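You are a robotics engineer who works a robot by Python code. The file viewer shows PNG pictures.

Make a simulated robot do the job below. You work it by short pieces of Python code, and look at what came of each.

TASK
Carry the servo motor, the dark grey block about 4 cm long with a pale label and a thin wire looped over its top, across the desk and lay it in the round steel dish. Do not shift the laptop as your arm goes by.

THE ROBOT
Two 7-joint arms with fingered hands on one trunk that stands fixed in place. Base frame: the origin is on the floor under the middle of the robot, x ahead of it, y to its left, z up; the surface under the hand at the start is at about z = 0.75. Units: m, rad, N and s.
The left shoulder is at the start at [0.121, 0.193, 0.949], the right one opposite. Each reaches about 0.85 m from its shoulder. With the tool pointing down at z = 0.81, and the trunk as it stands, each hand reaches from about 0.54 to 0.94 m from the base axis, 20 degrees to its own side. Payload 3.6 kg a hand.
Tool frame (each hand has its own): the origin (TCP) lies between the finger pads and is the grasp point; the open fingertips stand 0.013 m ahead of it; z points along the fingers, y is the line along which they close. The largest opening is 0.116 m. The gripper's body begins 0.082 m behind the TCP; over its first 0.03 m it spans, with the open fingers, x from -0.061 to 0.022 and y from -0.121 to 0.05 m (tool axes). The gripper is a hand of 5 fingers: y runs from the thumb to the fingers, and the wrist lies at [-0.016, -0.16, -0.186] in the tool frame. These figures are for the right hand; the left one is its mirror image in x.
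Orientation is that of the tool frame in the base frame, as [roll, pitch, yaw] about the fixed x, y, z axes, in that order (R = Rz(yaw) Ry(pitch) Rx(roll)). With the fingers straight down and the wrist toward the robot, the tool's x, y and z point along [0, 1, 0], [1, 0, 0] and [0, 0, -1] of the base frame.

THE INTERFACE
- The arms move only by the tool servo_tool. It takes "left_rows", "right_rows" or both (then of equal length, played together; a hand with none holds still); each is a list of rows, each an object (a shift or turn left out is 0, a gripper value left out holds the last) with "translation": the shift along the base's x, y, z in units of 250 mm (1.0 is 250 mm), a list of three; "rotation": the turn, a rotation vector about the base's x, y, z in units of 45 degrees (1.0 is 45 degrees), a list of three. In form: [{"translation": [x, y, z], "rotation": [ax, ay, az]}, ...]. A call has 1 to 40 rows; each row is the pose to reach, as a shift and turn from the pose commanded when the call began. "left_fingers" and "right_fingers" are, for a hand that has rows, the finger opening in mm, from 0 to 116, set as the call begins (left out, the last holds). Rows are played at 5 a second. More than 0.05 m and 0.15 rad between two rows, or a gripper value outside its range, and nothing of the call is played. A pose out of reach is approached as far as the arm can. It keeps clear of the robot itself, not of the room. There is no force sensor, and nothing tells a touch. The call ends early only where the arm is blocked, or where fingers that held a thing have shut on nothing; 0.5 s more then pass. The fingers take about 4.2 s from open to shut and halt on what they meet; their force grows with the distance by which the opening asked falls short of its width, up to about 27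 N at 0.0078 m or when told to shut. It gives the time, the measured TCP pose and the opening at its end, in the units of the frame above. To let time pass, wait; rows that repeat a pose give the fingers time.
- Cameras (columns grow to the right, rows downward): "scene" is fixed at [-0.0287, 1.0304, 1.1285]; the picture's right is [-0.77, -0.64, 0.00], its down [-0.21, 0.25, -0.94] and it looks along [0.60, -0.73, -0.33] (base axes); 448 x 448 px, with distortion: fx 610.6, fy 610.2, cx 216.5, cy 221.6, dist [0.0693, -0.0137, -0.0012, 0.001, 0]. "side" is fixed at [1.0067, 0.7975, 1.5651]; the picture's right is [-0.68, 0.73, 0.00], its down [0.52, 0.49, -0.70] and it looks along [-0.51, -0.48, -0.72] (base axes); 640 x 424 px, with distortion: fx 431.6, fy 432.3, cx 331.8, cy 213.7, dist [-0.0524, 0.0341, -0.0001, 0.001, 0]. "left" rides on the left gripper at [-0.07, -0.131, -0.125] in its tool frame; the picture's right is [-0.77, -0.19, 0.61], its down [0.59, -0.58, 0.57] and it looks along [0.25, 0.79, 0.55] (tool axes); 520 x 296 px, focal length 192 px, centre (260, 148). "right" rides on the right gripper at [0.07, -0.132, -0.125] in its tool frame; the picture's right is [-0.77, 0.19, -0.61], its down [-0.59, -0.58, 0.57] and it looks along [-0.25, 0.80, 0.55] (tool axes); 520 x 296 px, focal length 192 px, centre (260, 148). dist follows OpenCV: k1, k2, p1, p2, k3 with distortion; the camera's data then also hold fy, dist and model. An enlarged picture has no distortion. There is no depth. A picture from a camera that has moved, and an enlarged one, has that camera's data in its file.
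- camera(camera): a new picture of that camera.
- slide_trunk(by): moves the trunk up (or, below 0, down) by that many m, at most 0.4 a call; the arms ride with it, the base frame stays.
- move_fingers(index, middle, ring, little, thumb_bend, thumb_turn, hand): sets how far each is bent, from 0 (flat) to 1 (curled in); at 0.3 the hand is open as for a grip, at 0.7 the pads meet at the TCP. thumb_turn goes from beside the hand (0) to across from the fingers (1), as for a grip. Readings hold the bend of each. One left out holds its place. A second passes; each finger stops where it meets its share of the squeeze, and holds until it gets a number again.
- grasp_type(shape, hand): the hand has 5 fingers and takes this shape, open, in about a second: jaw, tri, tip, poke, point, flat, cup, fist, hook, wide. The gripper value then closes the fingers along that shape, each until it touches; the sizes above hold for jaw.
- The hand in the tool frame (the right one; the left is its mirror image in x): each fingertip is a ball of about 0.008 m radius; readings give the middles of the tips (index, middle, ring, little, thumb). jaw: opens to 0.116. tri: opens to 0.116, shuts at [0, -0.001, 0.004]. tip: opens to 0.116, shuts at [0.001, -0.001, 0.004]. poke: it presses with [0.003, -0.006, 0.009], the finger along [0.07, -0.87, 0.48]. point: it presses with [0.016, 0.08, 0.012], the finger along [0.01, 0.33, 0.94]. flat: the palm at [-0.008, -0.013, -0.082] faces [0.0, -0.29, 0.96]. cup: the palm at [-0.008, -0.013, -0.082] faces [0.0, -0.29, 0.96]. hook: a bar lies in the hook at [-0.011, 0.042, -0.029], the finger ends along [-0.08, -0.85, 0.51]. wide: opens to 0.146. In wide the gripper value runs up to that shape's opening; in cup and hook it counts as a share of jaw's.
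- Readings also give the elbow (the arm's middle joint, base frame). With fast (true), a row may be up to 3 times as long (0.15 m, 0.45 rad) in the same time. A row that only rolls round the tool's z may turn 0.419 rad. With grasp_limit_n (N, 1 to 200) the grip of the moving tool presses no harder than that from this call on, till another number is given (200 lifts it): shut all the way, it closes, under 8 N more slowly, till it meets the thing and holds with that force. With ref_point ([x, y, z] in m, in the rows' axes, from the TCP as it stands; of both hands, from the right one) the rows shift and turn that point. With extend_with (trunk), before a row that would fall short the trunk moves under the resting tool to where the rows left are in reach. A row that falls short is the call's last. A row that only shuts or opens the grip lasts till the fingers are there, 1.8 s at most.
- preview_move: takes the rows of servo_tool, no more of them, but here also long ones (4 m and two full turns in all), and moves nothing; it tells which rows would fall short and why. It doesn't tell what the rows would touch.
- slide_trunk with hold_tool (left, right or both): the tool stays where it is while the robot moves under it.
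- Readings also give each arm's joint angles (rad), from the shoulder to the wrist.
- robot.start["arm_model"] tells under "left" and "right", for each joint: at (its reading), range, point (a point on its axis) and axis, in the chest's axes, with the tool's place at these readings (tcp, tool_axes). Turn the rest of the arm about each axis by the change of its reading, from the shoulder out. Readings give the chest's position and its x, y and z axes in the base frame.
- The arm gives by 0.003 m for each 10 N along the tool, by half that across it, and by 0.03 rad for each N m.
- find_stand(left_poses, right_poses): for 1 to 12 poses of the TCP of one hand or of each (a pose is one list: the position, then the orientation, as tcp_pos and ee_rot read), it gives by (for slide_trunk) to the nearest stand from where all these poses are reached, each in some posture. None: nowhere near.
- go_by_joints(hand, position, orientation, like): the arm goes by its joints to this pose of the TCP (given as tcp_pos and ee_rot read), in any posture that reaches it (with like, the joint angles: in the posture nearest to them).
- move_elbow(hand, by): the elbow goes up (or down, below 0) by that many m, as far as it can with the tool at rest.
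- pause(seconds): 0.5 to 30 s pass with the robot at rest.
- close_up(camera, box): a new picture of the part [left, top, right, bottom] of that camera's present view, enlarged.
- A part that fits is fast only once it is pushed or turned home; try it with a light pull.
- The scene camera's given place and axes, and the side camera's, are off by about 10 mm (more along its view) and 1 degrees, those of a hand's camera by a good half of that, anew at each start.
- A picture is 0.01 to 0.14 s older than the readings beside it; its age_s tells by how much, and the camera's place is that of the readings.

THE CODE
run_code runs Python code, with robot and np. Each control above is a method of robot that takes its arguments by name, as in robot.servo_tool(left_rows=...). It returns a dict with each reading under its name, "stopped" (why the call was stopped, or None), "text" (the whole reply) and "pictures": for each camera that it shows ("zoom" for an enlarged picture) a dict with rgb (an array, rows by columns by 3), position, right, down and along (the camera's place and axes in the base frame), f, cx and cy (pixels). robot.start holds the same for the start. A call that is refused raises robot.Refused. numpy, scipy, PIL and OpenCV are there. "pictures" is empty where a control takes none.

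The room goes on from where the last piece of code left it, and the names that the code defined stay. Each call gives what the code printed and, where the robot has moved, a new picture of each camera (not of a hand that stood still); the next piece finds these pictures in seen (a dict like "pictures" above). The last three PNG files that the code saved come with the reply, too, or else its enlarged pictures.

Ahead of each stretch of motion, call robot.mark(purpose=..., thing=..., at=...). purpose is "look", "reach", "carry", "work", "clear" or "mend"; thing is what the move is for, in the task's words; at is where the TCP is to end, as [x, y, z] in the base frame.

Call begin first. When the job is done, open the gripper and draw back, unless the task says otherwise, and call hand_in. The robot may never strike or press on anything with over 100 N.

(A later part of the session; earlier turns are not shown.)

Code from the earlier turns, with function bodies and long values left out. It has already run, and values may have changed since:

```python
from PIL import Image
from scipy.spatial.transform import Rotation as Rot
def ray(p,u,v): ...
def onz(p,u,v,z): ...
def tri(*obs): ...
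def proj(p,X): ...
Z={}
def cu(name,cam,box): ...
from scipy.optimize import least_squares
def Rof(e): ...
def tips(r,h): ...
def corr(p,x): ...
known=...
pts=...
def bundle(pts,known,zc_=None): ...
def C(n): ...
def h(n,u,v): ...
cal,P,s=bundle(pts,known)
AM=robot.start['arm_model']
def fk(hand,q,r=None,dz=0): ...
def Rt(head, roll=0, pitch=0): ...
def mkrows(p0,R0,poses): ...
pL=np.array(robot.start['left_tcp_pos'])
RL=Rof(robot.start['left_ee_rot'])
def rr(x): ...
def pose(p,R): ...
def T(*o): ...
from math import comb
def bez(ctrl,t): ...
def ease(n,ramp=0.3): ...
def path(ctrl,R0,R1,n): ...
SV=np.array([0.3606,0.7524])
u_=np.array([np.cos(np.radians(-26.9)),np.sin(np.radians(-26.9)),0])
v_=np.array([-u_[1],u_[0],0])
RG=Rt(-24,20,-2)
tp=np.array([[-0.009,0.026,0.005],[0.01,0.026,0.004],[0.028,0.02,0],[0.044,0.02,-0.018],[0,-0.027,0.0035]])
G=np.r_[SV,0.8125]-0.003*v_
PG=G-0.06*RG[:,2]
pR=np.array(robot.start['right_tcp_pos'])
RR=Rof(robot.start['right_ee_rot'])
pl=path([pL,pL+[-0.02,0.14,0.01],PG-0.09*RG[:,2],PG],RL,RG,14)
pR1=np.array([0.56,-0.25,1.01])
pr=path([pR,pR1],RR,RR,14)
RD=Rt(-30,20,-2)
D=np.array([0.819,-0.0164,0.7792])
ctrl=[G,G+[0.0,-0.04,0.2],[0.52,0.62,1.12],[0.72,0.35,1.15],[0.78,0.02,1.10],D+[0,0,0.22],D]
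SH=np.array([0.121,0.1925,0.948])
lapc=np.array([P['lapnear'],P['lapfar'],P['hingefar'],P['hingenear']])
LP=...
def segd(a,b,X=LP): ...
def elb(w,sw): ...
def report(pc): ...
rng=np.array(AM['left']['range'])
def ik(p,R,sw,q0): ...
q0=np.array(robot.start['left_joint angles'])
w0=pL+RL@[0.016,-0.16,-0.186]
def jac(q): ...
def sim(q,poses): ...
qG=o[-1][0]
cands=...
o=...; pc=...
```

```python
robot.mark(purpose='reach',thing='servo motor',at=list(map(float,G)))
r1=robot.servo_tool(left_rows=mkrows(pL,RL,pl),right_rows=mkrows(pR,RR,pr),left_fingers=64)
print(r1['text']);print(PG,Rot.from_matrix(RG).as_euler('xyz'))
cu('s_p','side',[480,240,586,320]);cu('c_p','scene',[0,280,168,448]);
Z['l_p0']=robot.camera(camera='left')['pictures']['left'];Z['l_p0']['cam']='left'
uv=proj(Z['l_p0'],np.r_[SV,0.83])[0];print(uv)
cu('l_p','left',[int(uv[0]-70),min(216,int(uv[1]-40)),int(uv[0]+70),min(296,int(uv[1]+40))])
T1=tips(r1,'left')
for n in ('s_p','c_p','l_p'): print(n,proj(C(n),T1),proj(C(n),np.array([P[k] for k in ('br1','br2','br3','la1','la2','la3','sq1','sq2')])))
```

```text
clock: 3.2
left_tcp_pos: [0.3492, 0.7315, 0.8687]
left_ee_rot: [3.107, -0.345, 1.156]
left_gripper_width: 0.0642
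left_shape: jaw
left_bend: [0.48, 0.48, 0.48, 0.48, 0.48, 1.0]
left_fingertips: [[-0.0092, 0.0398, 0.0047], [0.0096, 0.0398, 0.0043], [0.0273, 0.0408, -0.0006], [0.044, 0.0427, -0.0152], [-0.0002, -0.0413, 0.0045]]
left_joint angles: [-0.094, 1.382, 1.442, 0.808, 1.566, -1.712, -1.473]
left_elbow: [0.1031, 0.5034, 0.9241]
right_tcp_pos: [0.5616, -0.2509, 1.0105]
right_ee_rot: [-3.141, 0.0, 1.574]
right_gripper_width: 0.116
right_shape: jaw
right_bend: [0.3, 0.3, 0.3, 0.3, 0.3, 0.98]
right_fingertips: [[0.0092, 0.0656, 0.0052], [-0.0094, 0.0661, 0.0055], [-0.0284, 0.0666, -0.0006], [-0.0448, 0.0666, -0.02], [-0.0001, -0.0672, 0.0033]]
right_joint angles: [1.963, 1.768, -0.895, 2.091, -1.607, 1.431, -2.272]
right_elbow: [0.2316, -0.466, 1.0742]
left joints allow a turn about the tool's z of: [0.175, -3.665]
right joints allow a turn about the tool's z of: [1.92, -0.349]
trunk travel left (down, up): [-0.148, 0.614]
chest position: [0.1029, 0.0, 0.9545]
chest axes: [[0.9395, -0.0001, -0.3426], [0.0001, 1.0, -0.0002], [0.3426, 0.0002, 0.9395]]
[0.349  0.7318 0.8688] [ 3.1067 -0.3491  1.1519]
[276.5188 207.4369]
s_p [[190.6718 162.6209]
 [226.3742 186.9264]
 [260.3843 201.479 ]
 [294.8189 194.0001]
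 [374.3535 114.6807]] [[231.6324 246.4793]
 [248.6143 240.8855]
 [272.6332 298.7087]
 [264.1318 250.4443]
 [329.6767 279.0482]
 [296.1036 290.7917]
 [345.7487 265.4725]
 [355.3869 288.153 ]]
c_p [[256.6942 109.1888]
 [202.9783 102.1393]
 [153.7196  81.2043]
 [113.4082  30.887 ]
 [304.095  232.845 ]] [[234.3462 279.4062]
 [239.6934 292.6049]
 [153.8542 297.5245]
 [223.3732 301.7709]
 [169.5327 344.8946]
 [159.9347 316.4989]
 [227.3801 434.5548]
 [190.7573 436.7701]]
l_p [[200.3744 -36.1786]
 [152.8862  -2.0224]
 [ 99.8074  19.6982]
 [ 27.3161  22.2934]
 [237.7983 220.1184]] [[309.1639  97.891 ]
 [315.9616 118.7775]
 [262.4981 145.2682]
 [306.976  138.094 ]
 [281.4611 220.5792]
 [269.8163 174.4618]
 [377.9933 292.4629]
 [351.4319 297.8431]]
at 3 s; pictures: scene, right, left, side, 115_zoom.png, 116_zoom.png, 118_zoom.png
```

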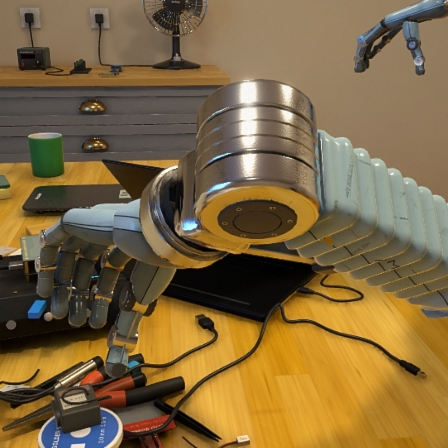

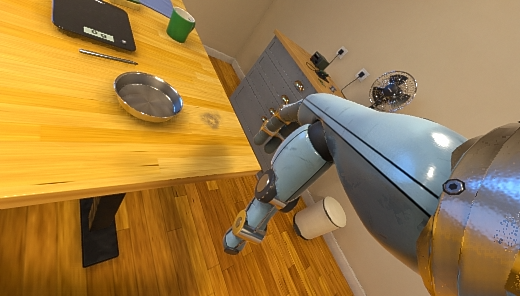

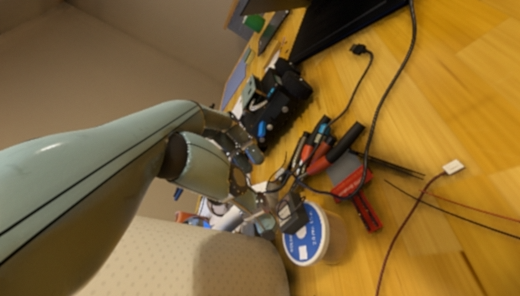

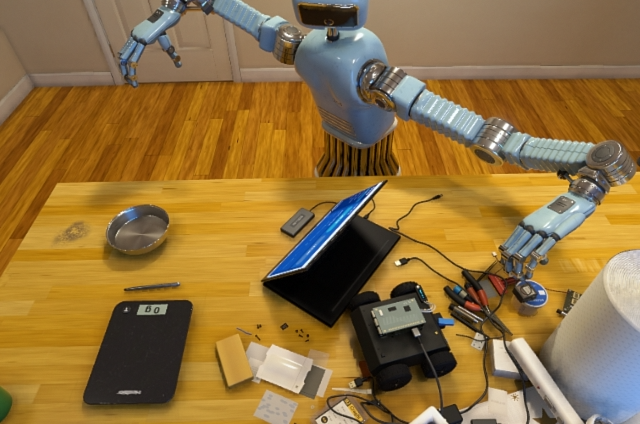

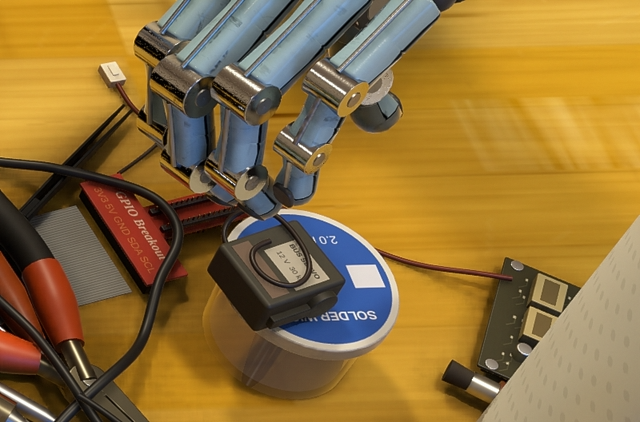

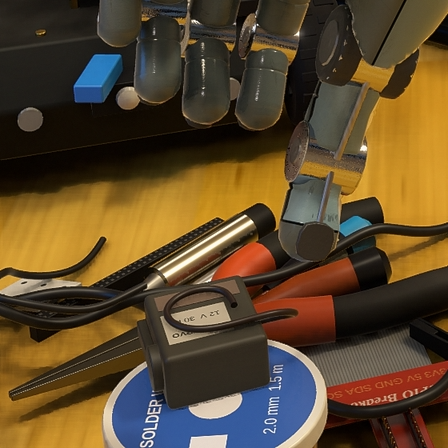

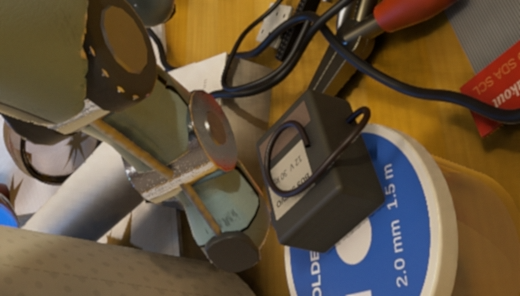

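```python
known+=[('c_p',T1[4],(307,233),0.8),('c_p',T1[0],(258,108),0.8),('c_p',T1[1],(205,102),0.8),('c_p',T1[2],(158,81),0.8),('s_p',T1[4],(378,110),0.6),('s_p',T1[3],(295,188),0.6)]
pts['la2']=pts['la2']+[('l_p',277,220)];pts['br1']=pts['br1']+[('l_p',303,100)]
cal,P,s=bundle(pts,known)
for k in ('br1','la2','sq1','dishc','lapnear','blue1'): print(k,P[k])
dlt=P['br1']-np.array([0.3681,0.7338,0.8158]);print(dlt)
assert np.abs(dlt).max()<0.003
RG2=Rt(-24,20,-1)
G2=np.r_[SV,0.8130]-0.003*v_+dlt
pd=path([PG,G2],RG,RG2,7)
r2=robot.servo_tool(left_rows=mkrows(PG,RG,pd))
print(G2);print('\n'.join(l for l in r2['text'].split('\n') if not l.startswith('right')));print(tips(r2,'left'))
cu('s_g','side',[490,255,570,325]);cu('c_g','scene',[20,330,150,448]);cu('l_g','left',[205,140,325,220])
```

```text
br1 [0.3692 0.7344 0.8156]
la2 [0.3571 0.7693 0.8152]
sq1 [0.3302 0.7704 0.7964]
dishc [ 0.8193 -0.0177  0.7636]
lapnear [0.3889 0.396  0.919 ]
blue1 [0.8122 0.3504 0.7521]
[ 0.0011  0.0006 -0.0002]
[0.3603 0.7503 0.8128]
clock: 5.1
left_tcp_pos: [0.3624, 0.7499, 0.8136]
left_ee_rot: [3.124, -0.349, 1.151]
left_gripper_width: 0.0642
left_shape: jaw
left_bend: [0.48, 0.48, 0.48, 0.48, 0.48, 1.0]
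left_fingertips: [[-0.0092, 0.0398, 0.0047], [0.0096, 0.0398, 0.0043], [0.0273, 0.0408, -0.0006], [0.044, 0.0427, -0.0152], [-0.0002, -0.0413, 0.0045]]
left_joint angles: [0.014, 1.375, 1.29, 0.661, 1.541, -1.635, -1.623]
left_elbow: [0.12, 0.5026, 0.9146]
left joints allow a turn about the tool's z of: [0.0, -3.491]
trunk travel left (down, up): [-0.148, 0.614]
chest position: [0.1029, 0.0, 0.9545]
chest axes: [[0.9395, -0.0001, -0.3426], [0.0, 1.0, -0.0002], [0.3426, 0.0002, 0.9395]]
[[0.3958 0.727  0.8067]
 [0.403  0.743  0.8135]
 [0.4099 0.7563 0.8242]
 [0.4158 0.7654 0.8436]
 [0.3254 0.7682 0.8086]]
at 5 s; pictures: scene, left, side, 121_zoom.png, 122_zoom.png, 123_zoom.png
```

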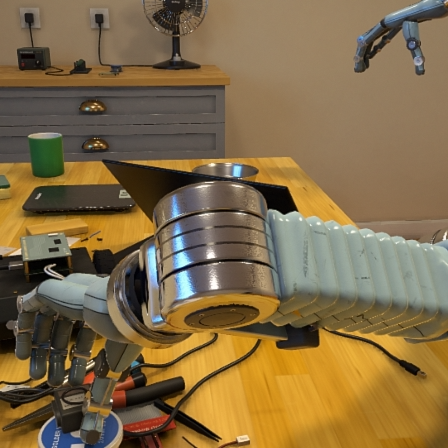

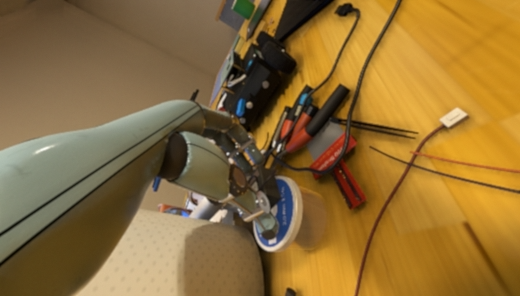

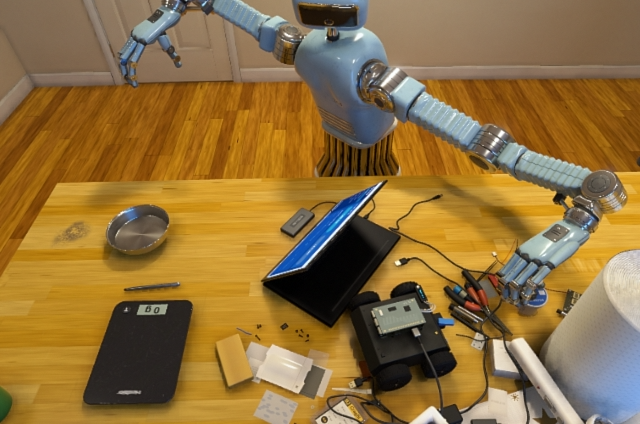

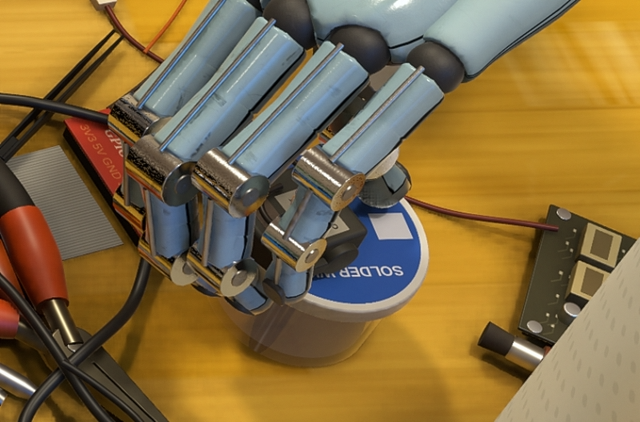

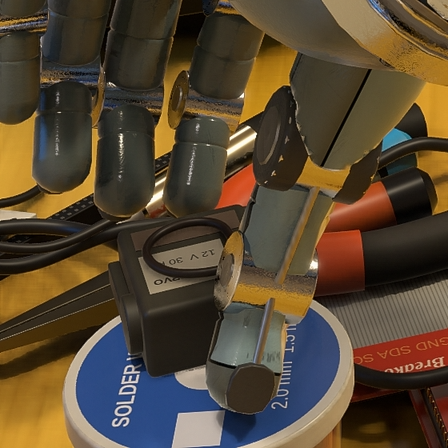

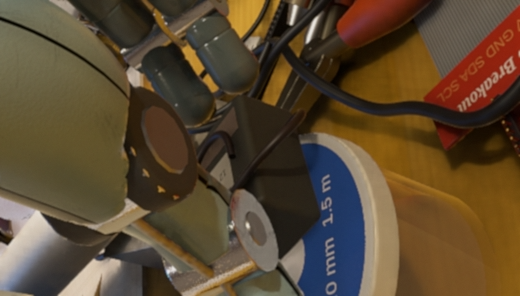

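```python
def show(r): print('\n'.join(l for l in r['text'].split('\n') if not l.startswith(('right','trunk'))))
G3=G2+[-0.0012,0.0003,-0.0013]
r3=robot.servo_tool(left_rows=mkrows(G2,RG2,[(G3,RG2)]*6),left_fingers=24,grasp_limit_n=14)
show(r3);print(tips(r3,'left'))
cu('s_g2','side',[490,255,570,325]);cu('c_g2','scene',[20,330,150,448]);cu('l_g2','left',[205,140,325,220])
```

```text
clock: 6.5
left_tcp_pos: [0.3611, 0.7507, 0.8113]
left_ee_rot: [3.124, -0.349, 1.153]
left_gripper_width: 0.0355
left_shape: jaw
left_bend: [0.57, 0.57, 0.61, 0.61, 0.59, 1.0]
left_fingertips: [[-0.0096, 0.0273, 0.0046], [0.0102, 0.0275, 0.0042], [0.027, 0.0214, 0.0], [0.0436, 0.0244, -0.0157], [0.0002, -0.0253, 0.0042]]
left_joint angles: [0.012, 1.372, 1.292, 0.661, 1.541, -1.635, -1.627]
left_elbow: [0.1192, 0.5043, 0.913]
left joints allow a turn about the tool's z of: [0.0, -3.491]
chest position: [0.1029, 0.0, 0.9545]
chest axes: [[0.9395, -0.0001, -0.3426], [0.0, 1.0, -0.0003], [0.3426, 0.0003, 0.9395]]
[[0.383  0.7326 0.8041]
 [0.3907 0.7494 0.8113]
 [0.3909 0.7651 0.8209]
 [0.3975 0.7733 0.8414]
 [0.3388 0.7626 0.807 ]]
at 7 s; pictures: scene, left, side, 126_zoom.png, 127_zoom.png, 128_zoom.png
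```

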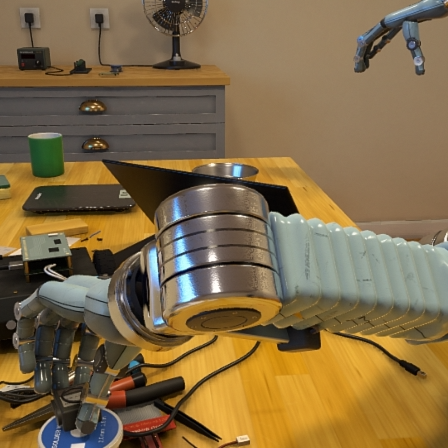

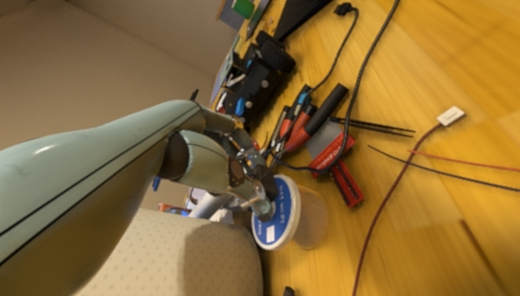

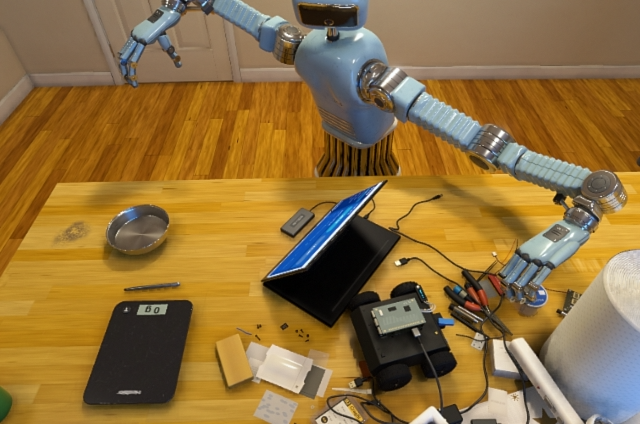

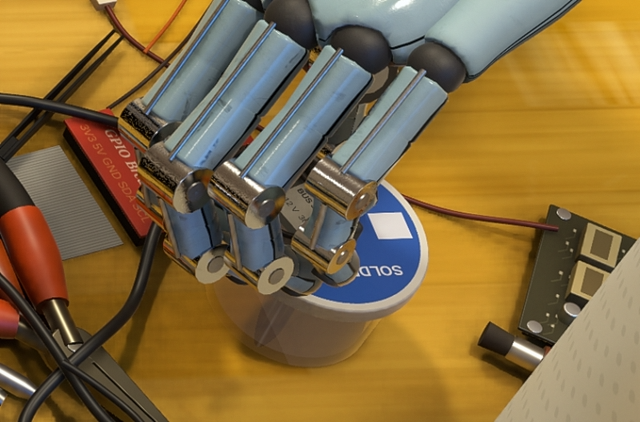

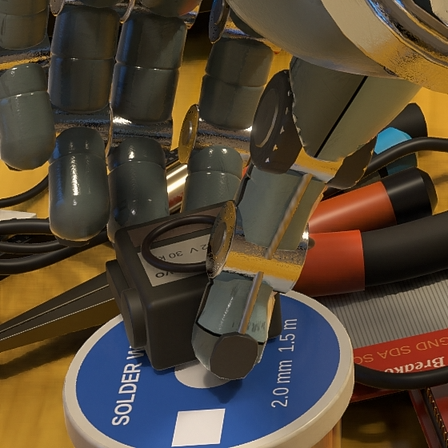

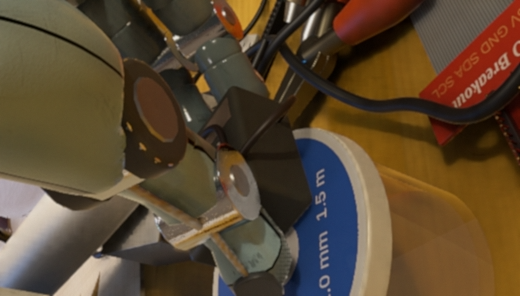

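```python
from scipy.interpolate import CubicSpline
def spl(W,R0,R1,n,ramp=0.3):
    W=np.array(W,float);s_=np.r_[0,np.cumsum(np.linalg.norm(np.diff(W,axis=0),axis=1))];cs=CubicSpline(s_,W,bc_type='natural')
    rv=Rot.from_matrix(R1@R0.T).as_rotvec()
    return [(cs(s*s_[-1]),Rot.from_rotvec(rv*s).as_matrix()@R0) for s in ease(n,ramp)]
RD=Rt(-30,20,-1);D=np.array([0.819,-0.017,0.7785])
W=[G3,G3+[0.003,-0.006,0.03],[0.385,0.732,0.868],[0.435,0.705,0.89],[0.515,0.652,0.918],[0.588,0.585,0.948],[0.648,0.51,0.988],[0.692,0.42,1.038],[0.727,0.32,1.07],[0.756,0.22,1.072],[0.785,0.11,1.035],[0.808,0.025,0.965],[0.818,-0.012,0.88],D+[0,0,0.04]]
pc=spl(W,RG2,RD,36,0.15);o=sim(r3['left_joint angles'],pc)
for (p,R),(q,e,c_,d) in list(zip(pc,o)): print(p,np.round(q,2),np.round(e,3),'clr %.3f d %.3f hand %.3f'%(c_,d,segd(p,p+[0,0,.1])))
print(robot.preview_move(left_rows=mkrows(G3,RG2,pc+[(D,RD)]))['text'])
```

```text
[0.3591 0.7497 0.8168] [ 0.    1.38  1.3   0.66  1.54 -1.64 -1.62] [0.118 0.504 0.915] clr 0.270 d 0.586 hand 0.354
[0.3598 0.747  0.8319] [-0.01  1.4   1.32  0.68  1.55 -1.66 -1.59] [0.117 0.505 0.921] clr 0.270 d 0.585 hand 0.351
[0.3683 0.7407 0.8525] [-0.01  1.42  1.33  0.71  1.55 -1.67 -1.54] [0.12  0.505 0.929] clr 0.269 d 0.583 hand 0.343
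[0.3903 0.7293 0.8714] [ 0.03  1.44  1.28  0.76  1.56 -1.66 -1.46] [0.128 0.505 0.933] clr 0.264 d 0.579 hand 0.329
[0.4186 0.7142 0.8845] [ 0.08  1.46  1.21  0.83  1.57 -1.63 -1.37] [0.138 0.505 0.934] clr 0.257 d 0.573 hand 0.310
[0.4484 0.6971 0.8945] [ 0.14  1.47  1.11  0.89  1.59 -1.59 -1.29] [0.148 0.505 0.935] clr 0.250 d 0.567 hand 0.289
[0.4776 0.6788 0.9045] [ 0.2   1.49  1.01  0.95  1.61 -1.54 -1.22] [0.158 0.504 0.939] clr 0.243 d 0.562 hand 0.266
[0.5058 0.659  0.9146] [ 0.27  1.51  0.9   0.99  1.64 -1.5  -1.14] [0.168 0.503 0.945] clr 0.235 d 0.557 hand 0.243
[0.5327 0.6376 0.9246] [ 0.33  1.54  0.78  1.03  1.67 -1.45 -1.07] [0.178 0.501 0.953] clr 0.228 d 0.553 hand 0.217
[0.5584 0.6147 0.9346] [ 0.41  1.58  0.65  1.07  1.7  -1.39 -1.  ] [0.188 0.499 0.962] clr 0.219 d 0.549 hand 0.192
[0.5827 0.5906 0.9454] [ 0.51  1.62  0.49  1.1   1.73 -1.34 -0.93] [0.198 0.497 0.975] clr 0.210 d 0.546 hand 0.166
[0.6056 0.5657 0.9575] [ 0.66  1.66  0.28  1.13  1.77 -1.29 -0.86] [0.209 0.493 0.99 ] clr 0.202 d 0.545 hand 0.141
[0.6268 0.54   0.971 ] [ 0.9   1.67  0.06  1.15  1.75 -1.28 -0.79] [0.226 0.487 0.999] clr 0.192 d 0.545 hand 0.120
[0.6457 0.5135 0.986 ] [ 1.12  1.63 -0.1   1.17  1.66 -1.32 -0.71] [0.247 0.48  1.001] clr 0.176 d 0.545 hand 0.104
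[0.6621 0.486  1.0021] [ 1.3   1.57 -0.19  1.19  1.57 -1.36 -0.64] [0.27  0.471 1.003] clr 0.161 d 0.546 hand 0.098
[0.6762 0.4575 1.0186] [ 1.44  1.51 -0.26  1.2   1.49 -1.41 -0.58] [0.291 0.46  1.008] clr 0.145 d 0.547 hand 0.103
[0.6889 0.4277 1.0343] [ 1.56  1.45 -0.32  1.2   1.43 -1.45 -0.52] [0.311 0.448 1.014] clr 0.131 d 0.549 hand 0.118
[0.7009 0.3968 1.0481] [ 1.66  1.39 -0.36  1.2   1.37 -1.48 -0.46] [0.33  0.434 1.021] clr 0.122 d 0.551 hand 0.139
[0.7123 0.3647 1.0594] [ 1.74  1.32 -0.41  1.2   1.31 -1.5  -0.41] [0.347 0.418 1.027] clr 0.117 d 0.553 hand 0.163
[0.7233 0.3315 1.0678] [ 1.8   1.26 -0.45  1.2   1.27 -1.52 -0.35] [0.363 0.402 1.033] clr 0.116 d 0.555 hand 0.189
[0.7339 0.2976 1.0731] [ 1.85  1.19 -0.48  1.2   1.22 -1.52 -0.3 ] [0.378 0.384 1.039] clr 0.119 d 0.557 hand 0.217
[0.744  0.2631 1.075 ] [ 1.9   1.13 -0.52  1.2   1.18 -1.52 -0.24] [0.391 0.366 1.042] clr 0.125 d 0.559 hand 0.244
[0.7537 0.2285 1.0731] [ 1.92  1.06 -0.55  1.19  1.14 -1.52 -0.19] [0.403 0.348 1.044] clr 0.132 d 0.560 hand 0.270
[0.7629 0.1944 1.0672] [ 1.94  0.99 -0.58  1.19  1.1  -1.5  -0.14] [0.414 0.33  1.044] clr 0.140 d 0.562 hand 0.292
[0.7717 0.1609 1.0575] [ 1.95  0.93 -0.61  1.18  1.07 -1.48 -0.09] [0.424 0.312 1.042] clr 0.149 d 0.563 hand 0.311
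[0.7801 0.1285 1.0443] [ 1.96  0.87 -0.64  1.17  1.03 -1.46 -0.04] [0.433 0.294 1.037] clr 0.157 d 0.565 hand 0.327
[0.7884 0.0973 1.0278] [ 1.95  0.8  -0.67  1.16  0.99 -1.43 -0.  ] [0.44  0.276 1.031] clr 0.165 d 0.567 hand 0.340
[0.7963 0.068  1.008 ] [ 1.94  0.74 -0.7   1.15  0.95 -1.4   0.04] [0.447 0.259 1.023] clr 0.172 d 0.569 hand 0.350
[0.8034 0.0416 0.9846] [ 1.93  0.69 -0.73  1.13  0.91 -1.36  0.08] [0.452 0.243 1.013] clr 0.176 d 0.571 hand 0.355
[0.8095 0.0194 0.957 ] [ 1.9   0.64 -0.75  1.12  0.87 -1.32  0.12] [0.456 0.231 0.999] clr 0.176 d 0.571 hand 0.359
[0.8143 0.0021 0.9256] [ 1.86  0.6  -0.78  1.12  0.83 -1.27  0.15] [0.458 0.223 0.983] clr 0.172 d 0.571 hand 0.359
[ 0.8173 -0.0092  0.8927] [ 1.81  0.57 -0.8   1.13  0.79 -1.23  0.19] [0.459 0.219 0.965] clr 0.165 d 0.568 hand 0.357
[ 0.8186 -0.0145  0.8626] [ 1.76  0.56 -0.82  1.15  0.76 -1.19  0.21] [0.459 0.219 0.948] clr 0.156 d 0.566 hand 0.353
[ 0.8189 -0.0163  0.8389] [ 1.73  0.55 -0.84  1.16  0.73 -1.16  0.24] [0.458 0.221 0.935] clr 0.147 d 0.563 hand 0.349
[ 0.819  -0.0168  0.8237] [ 1.7   0.55 -0.84  1.17  0.71 -1.14  0.25] [0.457 0.222 0.927] clr 0.141 d 0.561 hand 0.347
[ 0.819  -0.017   0.8185] [ 1.69  0.55 -0.85  1.17  0.71 -1.13  0.25] [0.456 0.222 0.924] clr 0.139 d 0.561 hand 0.347
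every row is in reach
left fingertips at the last pose, as now bent (base frame): [[0.839, -0.037, 0.771], [0.848, -0.022, 0.778], [0.85, -0.006, 0.788], [0.858, 0.001, 0.809], [0.798, -0.004, 0.774]]
at 7 s; pictures: scene, side
```

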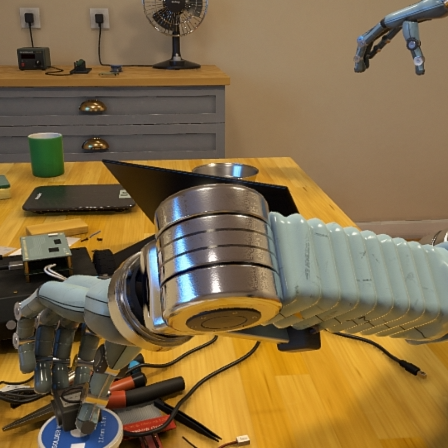

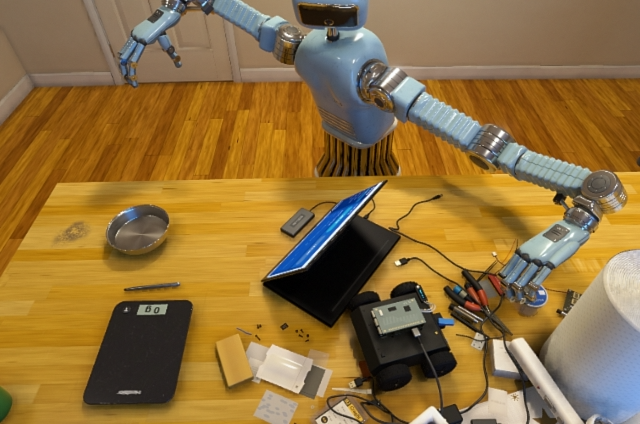

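```python
Wn=np.array(W,float);s_=np.r_[0,np.cumsum(np.linalg.norm(np.diff(Wn,axis=0),axis=1))];cs=CubicSpline(s_,Wn,bc_type='natural');rv=Rot.from_matrix(RD@RG2.T).as_rotvec()
def at(s): return cs(s),Rot.from_rotvec(rv*s/s_[-1]).as_matrix()@RG2
sm=s_[6]
leg1=[at(sm*e) for e in ease(16,0.25)];leg2=[at(sm+(s_[-1]-sm)*e) for e in ease(23,0.22)]
pv=robot.preview_move(left_rows=mkrows(G3,RG2,leg1+leg2+[(D,RD)]))['text'];print(pv)
assert pv.startswith('every row')
robot.mark(purpose='carry',thing='servo motor',at=list(map(float,D)))
r4=robot.servo_tool(left_rows=mkrows(G3,RG2,leg1));show(r4);print(r4['stopped'])
M1,RM=leg1[-1]
uv=proj(C('scene'),M1)[0].astype(int);cu('c_m','scene',[max(0,int(uv[0]-40)),int(uv[1]-45),int(uv[0]+40),int(uv[1]+35)])
cu('l_m','left',[205,140,325,220]);cu('s_m','side',[490,255,570,325])
```

```text
every row is in reach
left fingertips at the last pose, as now bent (base frame): [[0.839, -0.037, 0.771], [0.848, -0.022, 0.778], [0.85, -0.006, 0.788], [0.858, 0.001, 0.809], [0.798, -0.004, 0.774]]
clock: 10.2
left_tcp_pos: [0.6502, 0.5089, 0.9868]
left_ee_rot: [3.126, -0.349, 1.117]
left_gripper_width: 0.0355
left_shape: jaw
left_bend: [0.57, 0.57, 0.62, 0.62, 0.59, 1.0]
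left_fingertips: [[-0.0096, 0.0273, 0.0046], [0.0102, 0.0275, 0.0042], [0.027, 0.0214, 0.0], [0.0439, 0.0227, -0.0156], [0.0002, -0.0253, 0.0042]]
left_joint angles: [1.152, 1.635, -0.136, 1.182, 1.663, -1.306, -0.695]
left_elbow: [0.2504, 0.4796, 1.0024]
left joints allow a turn about the tool's z of: [0.349, -1.92]
chest position: [0.1041, 0.0008, 0.954]
chest axes: [[0.9391, -0.0001, -0.3437], [0.0, 1.0, -0.0001], [0.3437, 0.0001, 0.9391]]
None
at 10 s; pictures: scene, left, side, 134_zoom.png, 135_zoom.png, 136_zoom.png
```

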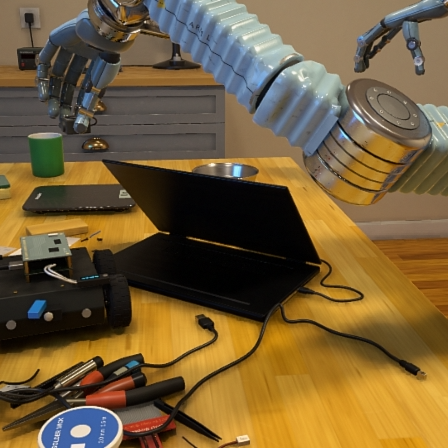

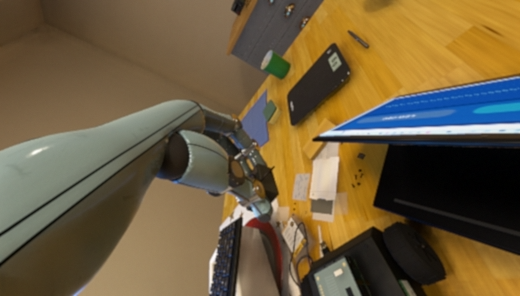

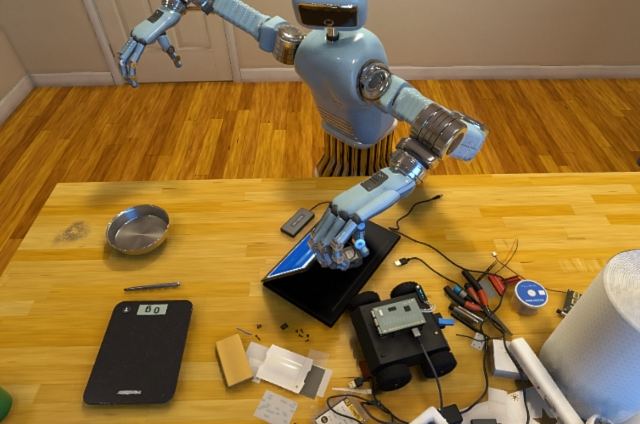

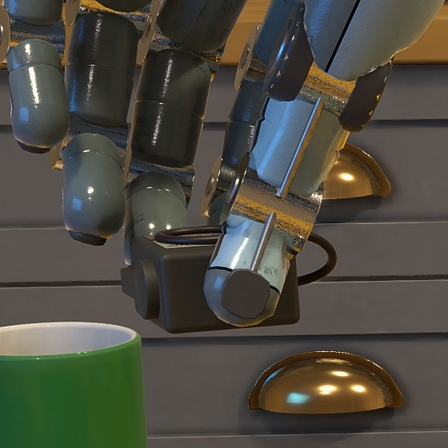

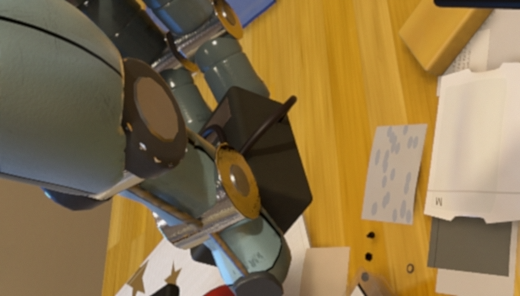

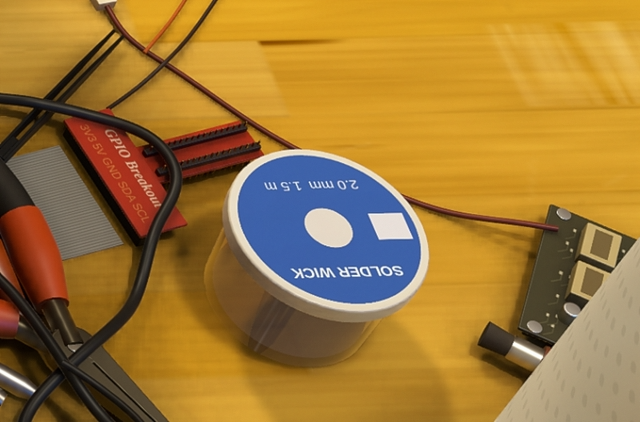

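```python
HD=D+[0,0,0.035]
W2=[M1,[0.688,0.425,1.05],[0.722,0.325,1.088],[0.751,0.22,1.088],[0.781,0.11,1.045],[0.807,0.025,0.968],[0.818,-0.012,0.88],HD]
leg2=spl(W2,RM,RD,24,0.22);o=sim(r4['left_joint angles'],leg2)
print(min(x[2] for x in o),max(x[3] for x in o))
pv=robot.preview_move(left_rows=mkrows(M1,RM,leg2+[(D,RD)]))['text'];print(pv)
assert pv.startswith('every row') and min(x[2] for x in o)>0.115
r5=robot.servo_tool(left_rows=mkrows(M1,RM,leg2));show(r5);print(r5['stopped'])
cu('s_h','side',[85,185,191,265]);cu('r_h','right',[100,55,205,130]);cu('l_h','left',[180,110,380,280])
for n in ('s_h','r_h','l_h'): print(n,proj(C(n),P['dishc']),proj(C(n),tips(r5,'left')))
```

```text
0.12592714603984248 0.5714678484027417
every row is in reach
left fingertips at the last pose, as now bent (base frame): [[0.839, -0.037, 0.771], [0.848, -0.022, 0.778], [0.85, -0.006, 0.788], [0.857, 0.002, 0.809], [0.798, -0.004, 0.774]]
clock: 16.1
left_tcp_pos: [0.8188, -0.0173, 0.8159]
left_ee_rot: [3.123, -0.348, 1.054]
left_gripper_width: 0.0353
left_shape: jaw
left_bend: [0.57, 0.57, 0.62, 0.62, 0.59, 1.0]
left_fingertips: [[-0.0088, 0.0263, 0.0051], [0.0102, 0.0275, 0.0042], [0.027, 0.0214, 0.0], [0.0439, 0.0227, -0.0156], [-0.0014, -0.0251, 0.0039]]
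left_joint angles: [1.689, 0.552, -0.859, 1.175, 0.703, -1.129, 0.267]
left_elbow: [0.4562, 0.2222, 0.9231]
left joints allow a turn about the tool's z of: [0.524, -1.047]
chest position: [0.1039, 0.0005, 0.9545]
chest axes: [[0.9393, 0.0001, -0.3431], [0.0, 1.0, 0.0002], [0.3431, -0.0002, 0.9393]]
None
s_h [[340.8894 259.656 ]] [[250.1436 196.8586]
 [240.5303 213.8522]
 [246.6567 219.3597]
 [226.8895 205.4705]
 [366.153  179.2381]]
r_h [[243.7331 185.7069]] [[309.7899 143.5072]
 [302.0169 114.5322]
 [286.4085  85.4766]
 [290.1767  47.3377]
 [221.4616 128.9464]]
l_h [[289.5957 152.7332]] [[226.774   96.7797]
 [202.3666 111.818 ]
 [179.0223 130.2733]
 [141.0477 132.0806]
 [233.7594 171.5986]]
at 16 s; pictures: scene, left, side, 140_zoom.png, 141_zoom.png, 142_zoom.png
```

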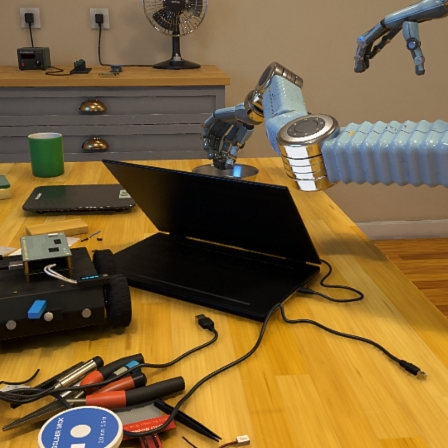

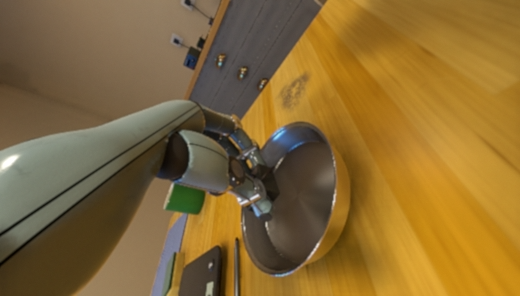

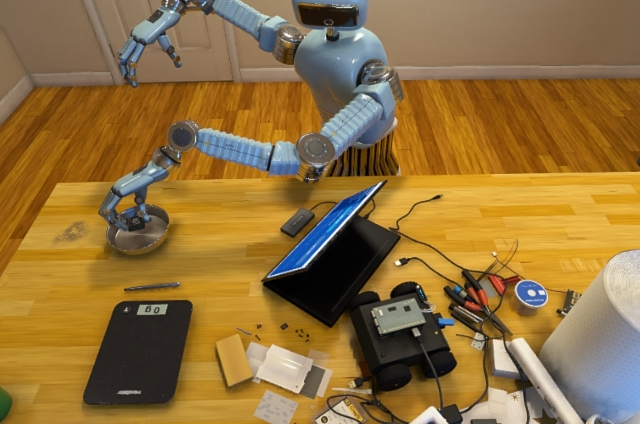

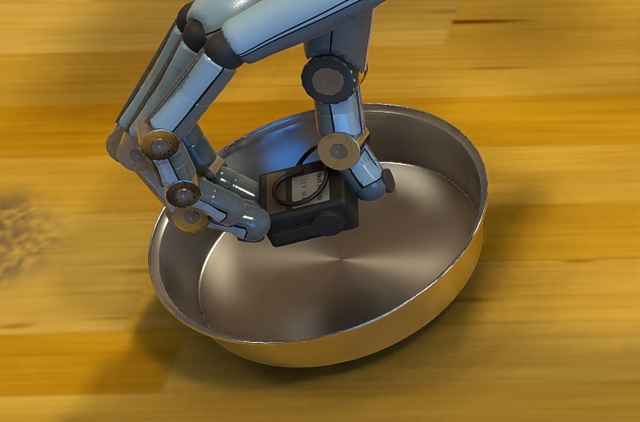

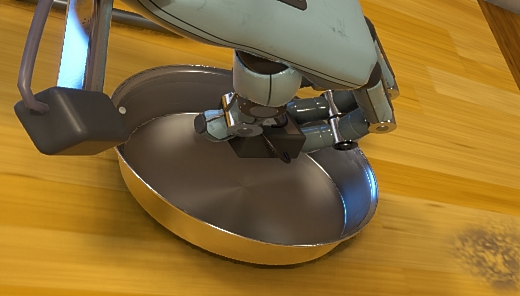

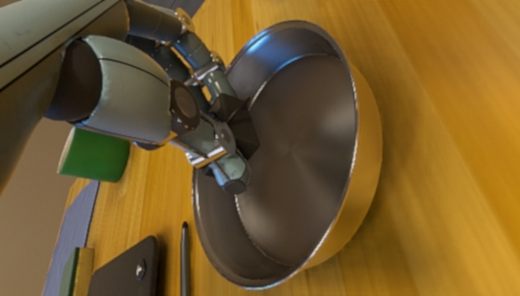

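```python
cu('s_h2','side',[116,208,161,242]);cu('r_h2','right',[130,75,175,108]);cu('l_h2','left',[225,150,335,225])
for n in ['s_h2','r_h2','l_h2']:
    im=Image.fromarray((255*(Z[n]['rgb']/255.)**0.6).astype('uint8'));im.resize((im.width*2,im.height*2),Image.LANCZOS).save(n+'.png')
    print(n,2*proj(C(n),P['dishc']),2*proj(C(n),tips(r5,'left')))
```

```text
s_h2 [[719.9392 652.2773]] [[292.4256 356.4318]
 [247.1362 436.4905]
 [275.9985 462.4368]
 [182.8729 397.0035]
 [838.9588 273.4193]]
r_h2 [[445.7069 485.4928]] [[ 745.9824  293.6647]
 [ 710.6489  161.9526]
 [ 639.6972   29.874 ]
 [ 656.8262 -143.4947]
 [ 344.4671  227.4753]]
l_h2 [[654.0989 376.4459]] [[369.3348 122.8148]
 [258.6986 190.9817]
 [152.8813 274.6373]
 [-19.2534 282.8298]
 [400.9989 461.9606]]
at 16 s; pictures: s_h2.png, r_h2.png, l_h2.png
```

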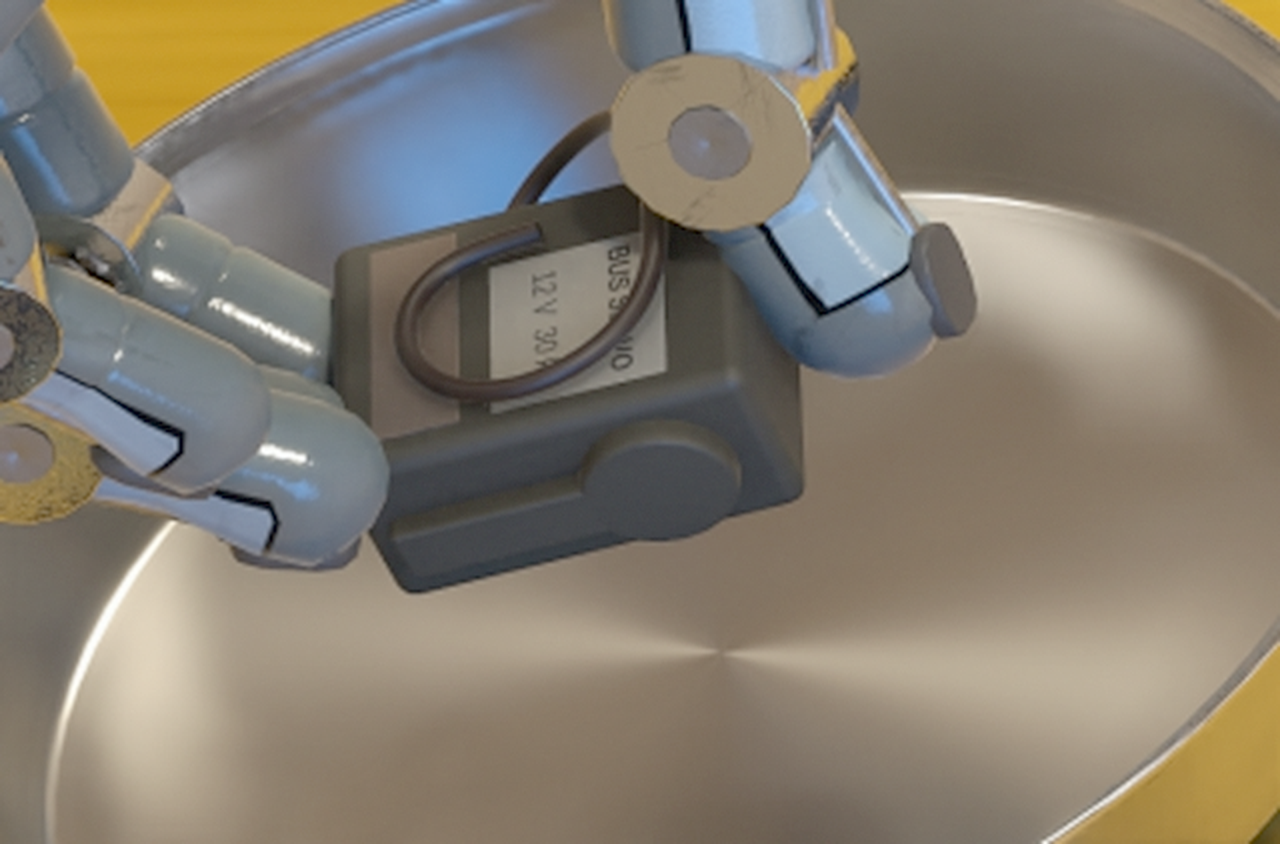

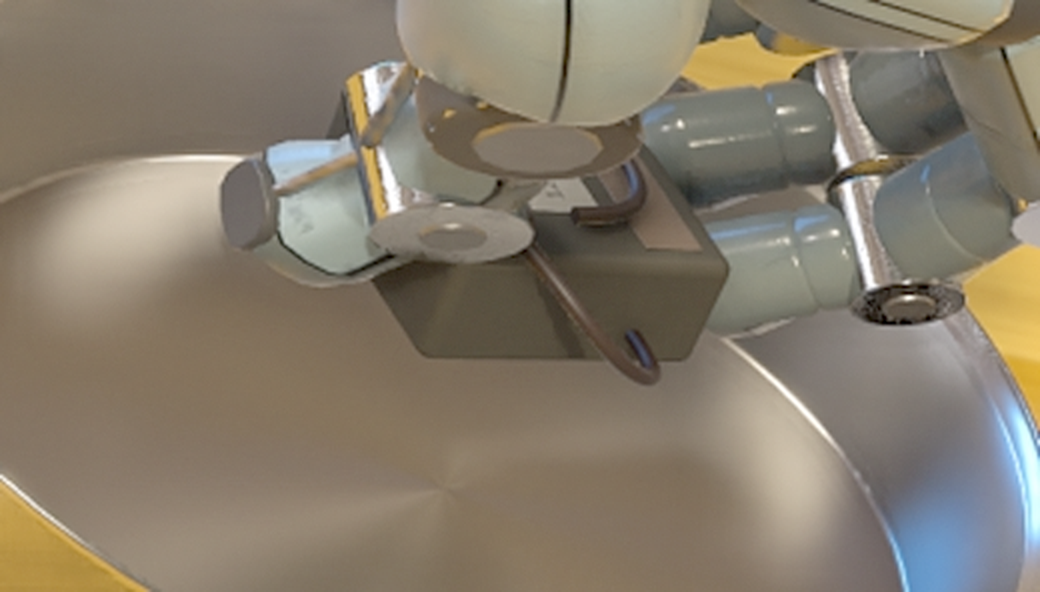

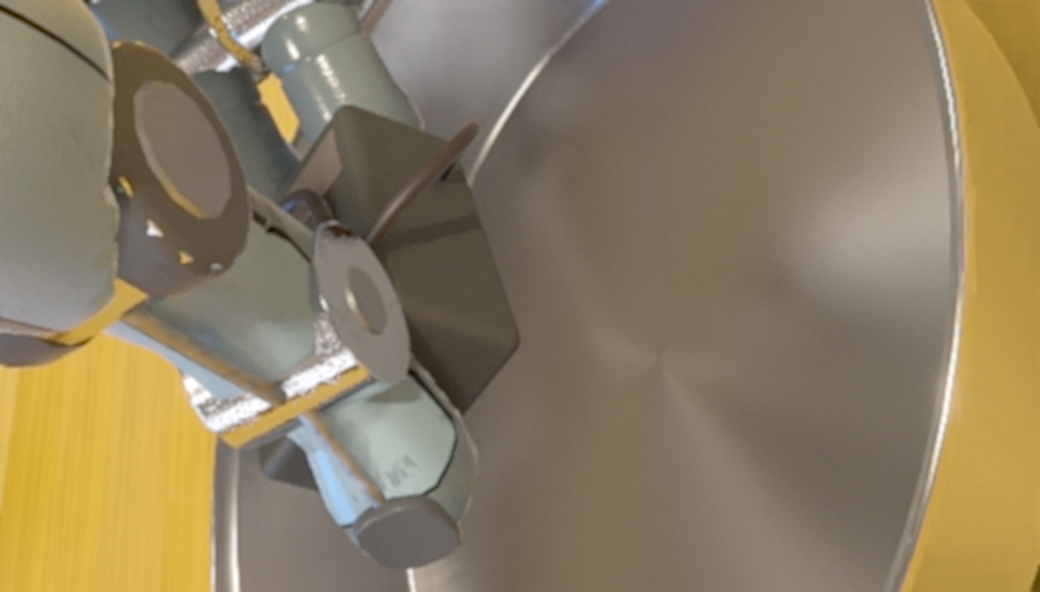

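```python
fl=T(h('s_h2',722,653),h('r_h2',444,487),h('l_h2',660,362));print('floor',fl)
b1=T(h('s_h2',371,252),h('r_h2',702,250),h('l_h2',333,131));print('br1',b1)
b2=T(h('s_h2',456,233),h('r_h2',645,249),h('l_h2',342,166));print('br2',b2)
print(T(h('s_h2',722,653),h('r_h2',444,487)),T(h('s_h2',371,252),h('r_h2',702,250)))
print('bottom corner',T(h('r_h2',424,358),h('l_h2',520,342)),T(h('r_h2',444,487),h('l_h2',660,362)))
print('gap',b1[0][2]-0.0188-fl[0][2])
```

```text
floor (array([ 0.8191, -0.0186,  0.7634]), [0.0005, 0.001, 0.0013])
br1 (array([ 0.8284, -0.0333,  0.8182]), [0.0003, 0.0008, 0.001])
br2 (array([ 0.8215, -0.0298,  0.8184]), [0.0005, 0.0011, 0.0014])
(array([ 0.8191, -0.0177,  0.7635]), [0.0001, 0.0001]) (array([ 0.8284, -0.0326,  0.8183]), [0.0002, 0.0002])
bottom corner (array([ 0.7894, -0.0225,  0.808 ]), [0.0002, 0.0002]) (array([ 0.8102, -0.0214,  0.7716]), [0.0002, 0.0002])
gap 0.03603557947847669
at 16 s; pictures: none, as the robot has not moved
```

```python
D2=np.array([0.8115,-0.013,0.7772])
robot.mark(purpose='carry',thing='servo motor',at=list(map(float,D2)))
r6=robot.servo_tool(left_rows=mkrows(HD,RD,path([HD,D2+[0,0,0.018],D2],RD,RD,7)));show(r6);print(r6['stopped'])
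cu('s_e','side',[118,211,163,245]);cu('r_e','right',[125,82,170,115]);cu('l_e','left',[215,145,325,220])
for n in ['s_e','r_e','l_e']:
    im=Image.fromarray((255*(Z[n]['rgb']/255.)**0.6).astype('uint8'));im.resize((im.width*2,im.height*2),Image.LANCZOS).save(n+'.png')
```

```text
clock: 17.8
left_tcp_pos: [0.8111, -0.0133, 0.7796]
left_ee_rot: [3.122, -0.349, 1.054]
left_gripper_width: 0.0351
left_shape: jaw
left_bend: [0.57, 0.57, 0.62, 0.62, 0.59, 1.0]
left_fingertips: [[-0.008, 0.0257, 0.0051], [0.0102, 0.0275, 0.0042], [0.027, 0.0214, 0.0], [0.0439, 0.0227, -0.0156], [-0.0002, -0.0252, 0.0037]]
left_joint angles: [1.614, 0.56, -0.871, 1.232, 0.646, -1.101, 0.314]
left_elbow: [0.4526, 0.2321, 0.9005]
left joints allow a turn about the tool's z of: [0.698, -1.047]
chest position: [0.1021, 0.0006, 0.9554]
chest axes: [[0.9395, 0.0002, -0.3425], [-0.0002, 1.0, 0.0001], [0.3425, 0.0, 0.9395]]
None
at 18 s; pictures: scene, left, side, s_e.png, r_e.png, l_e.png
```

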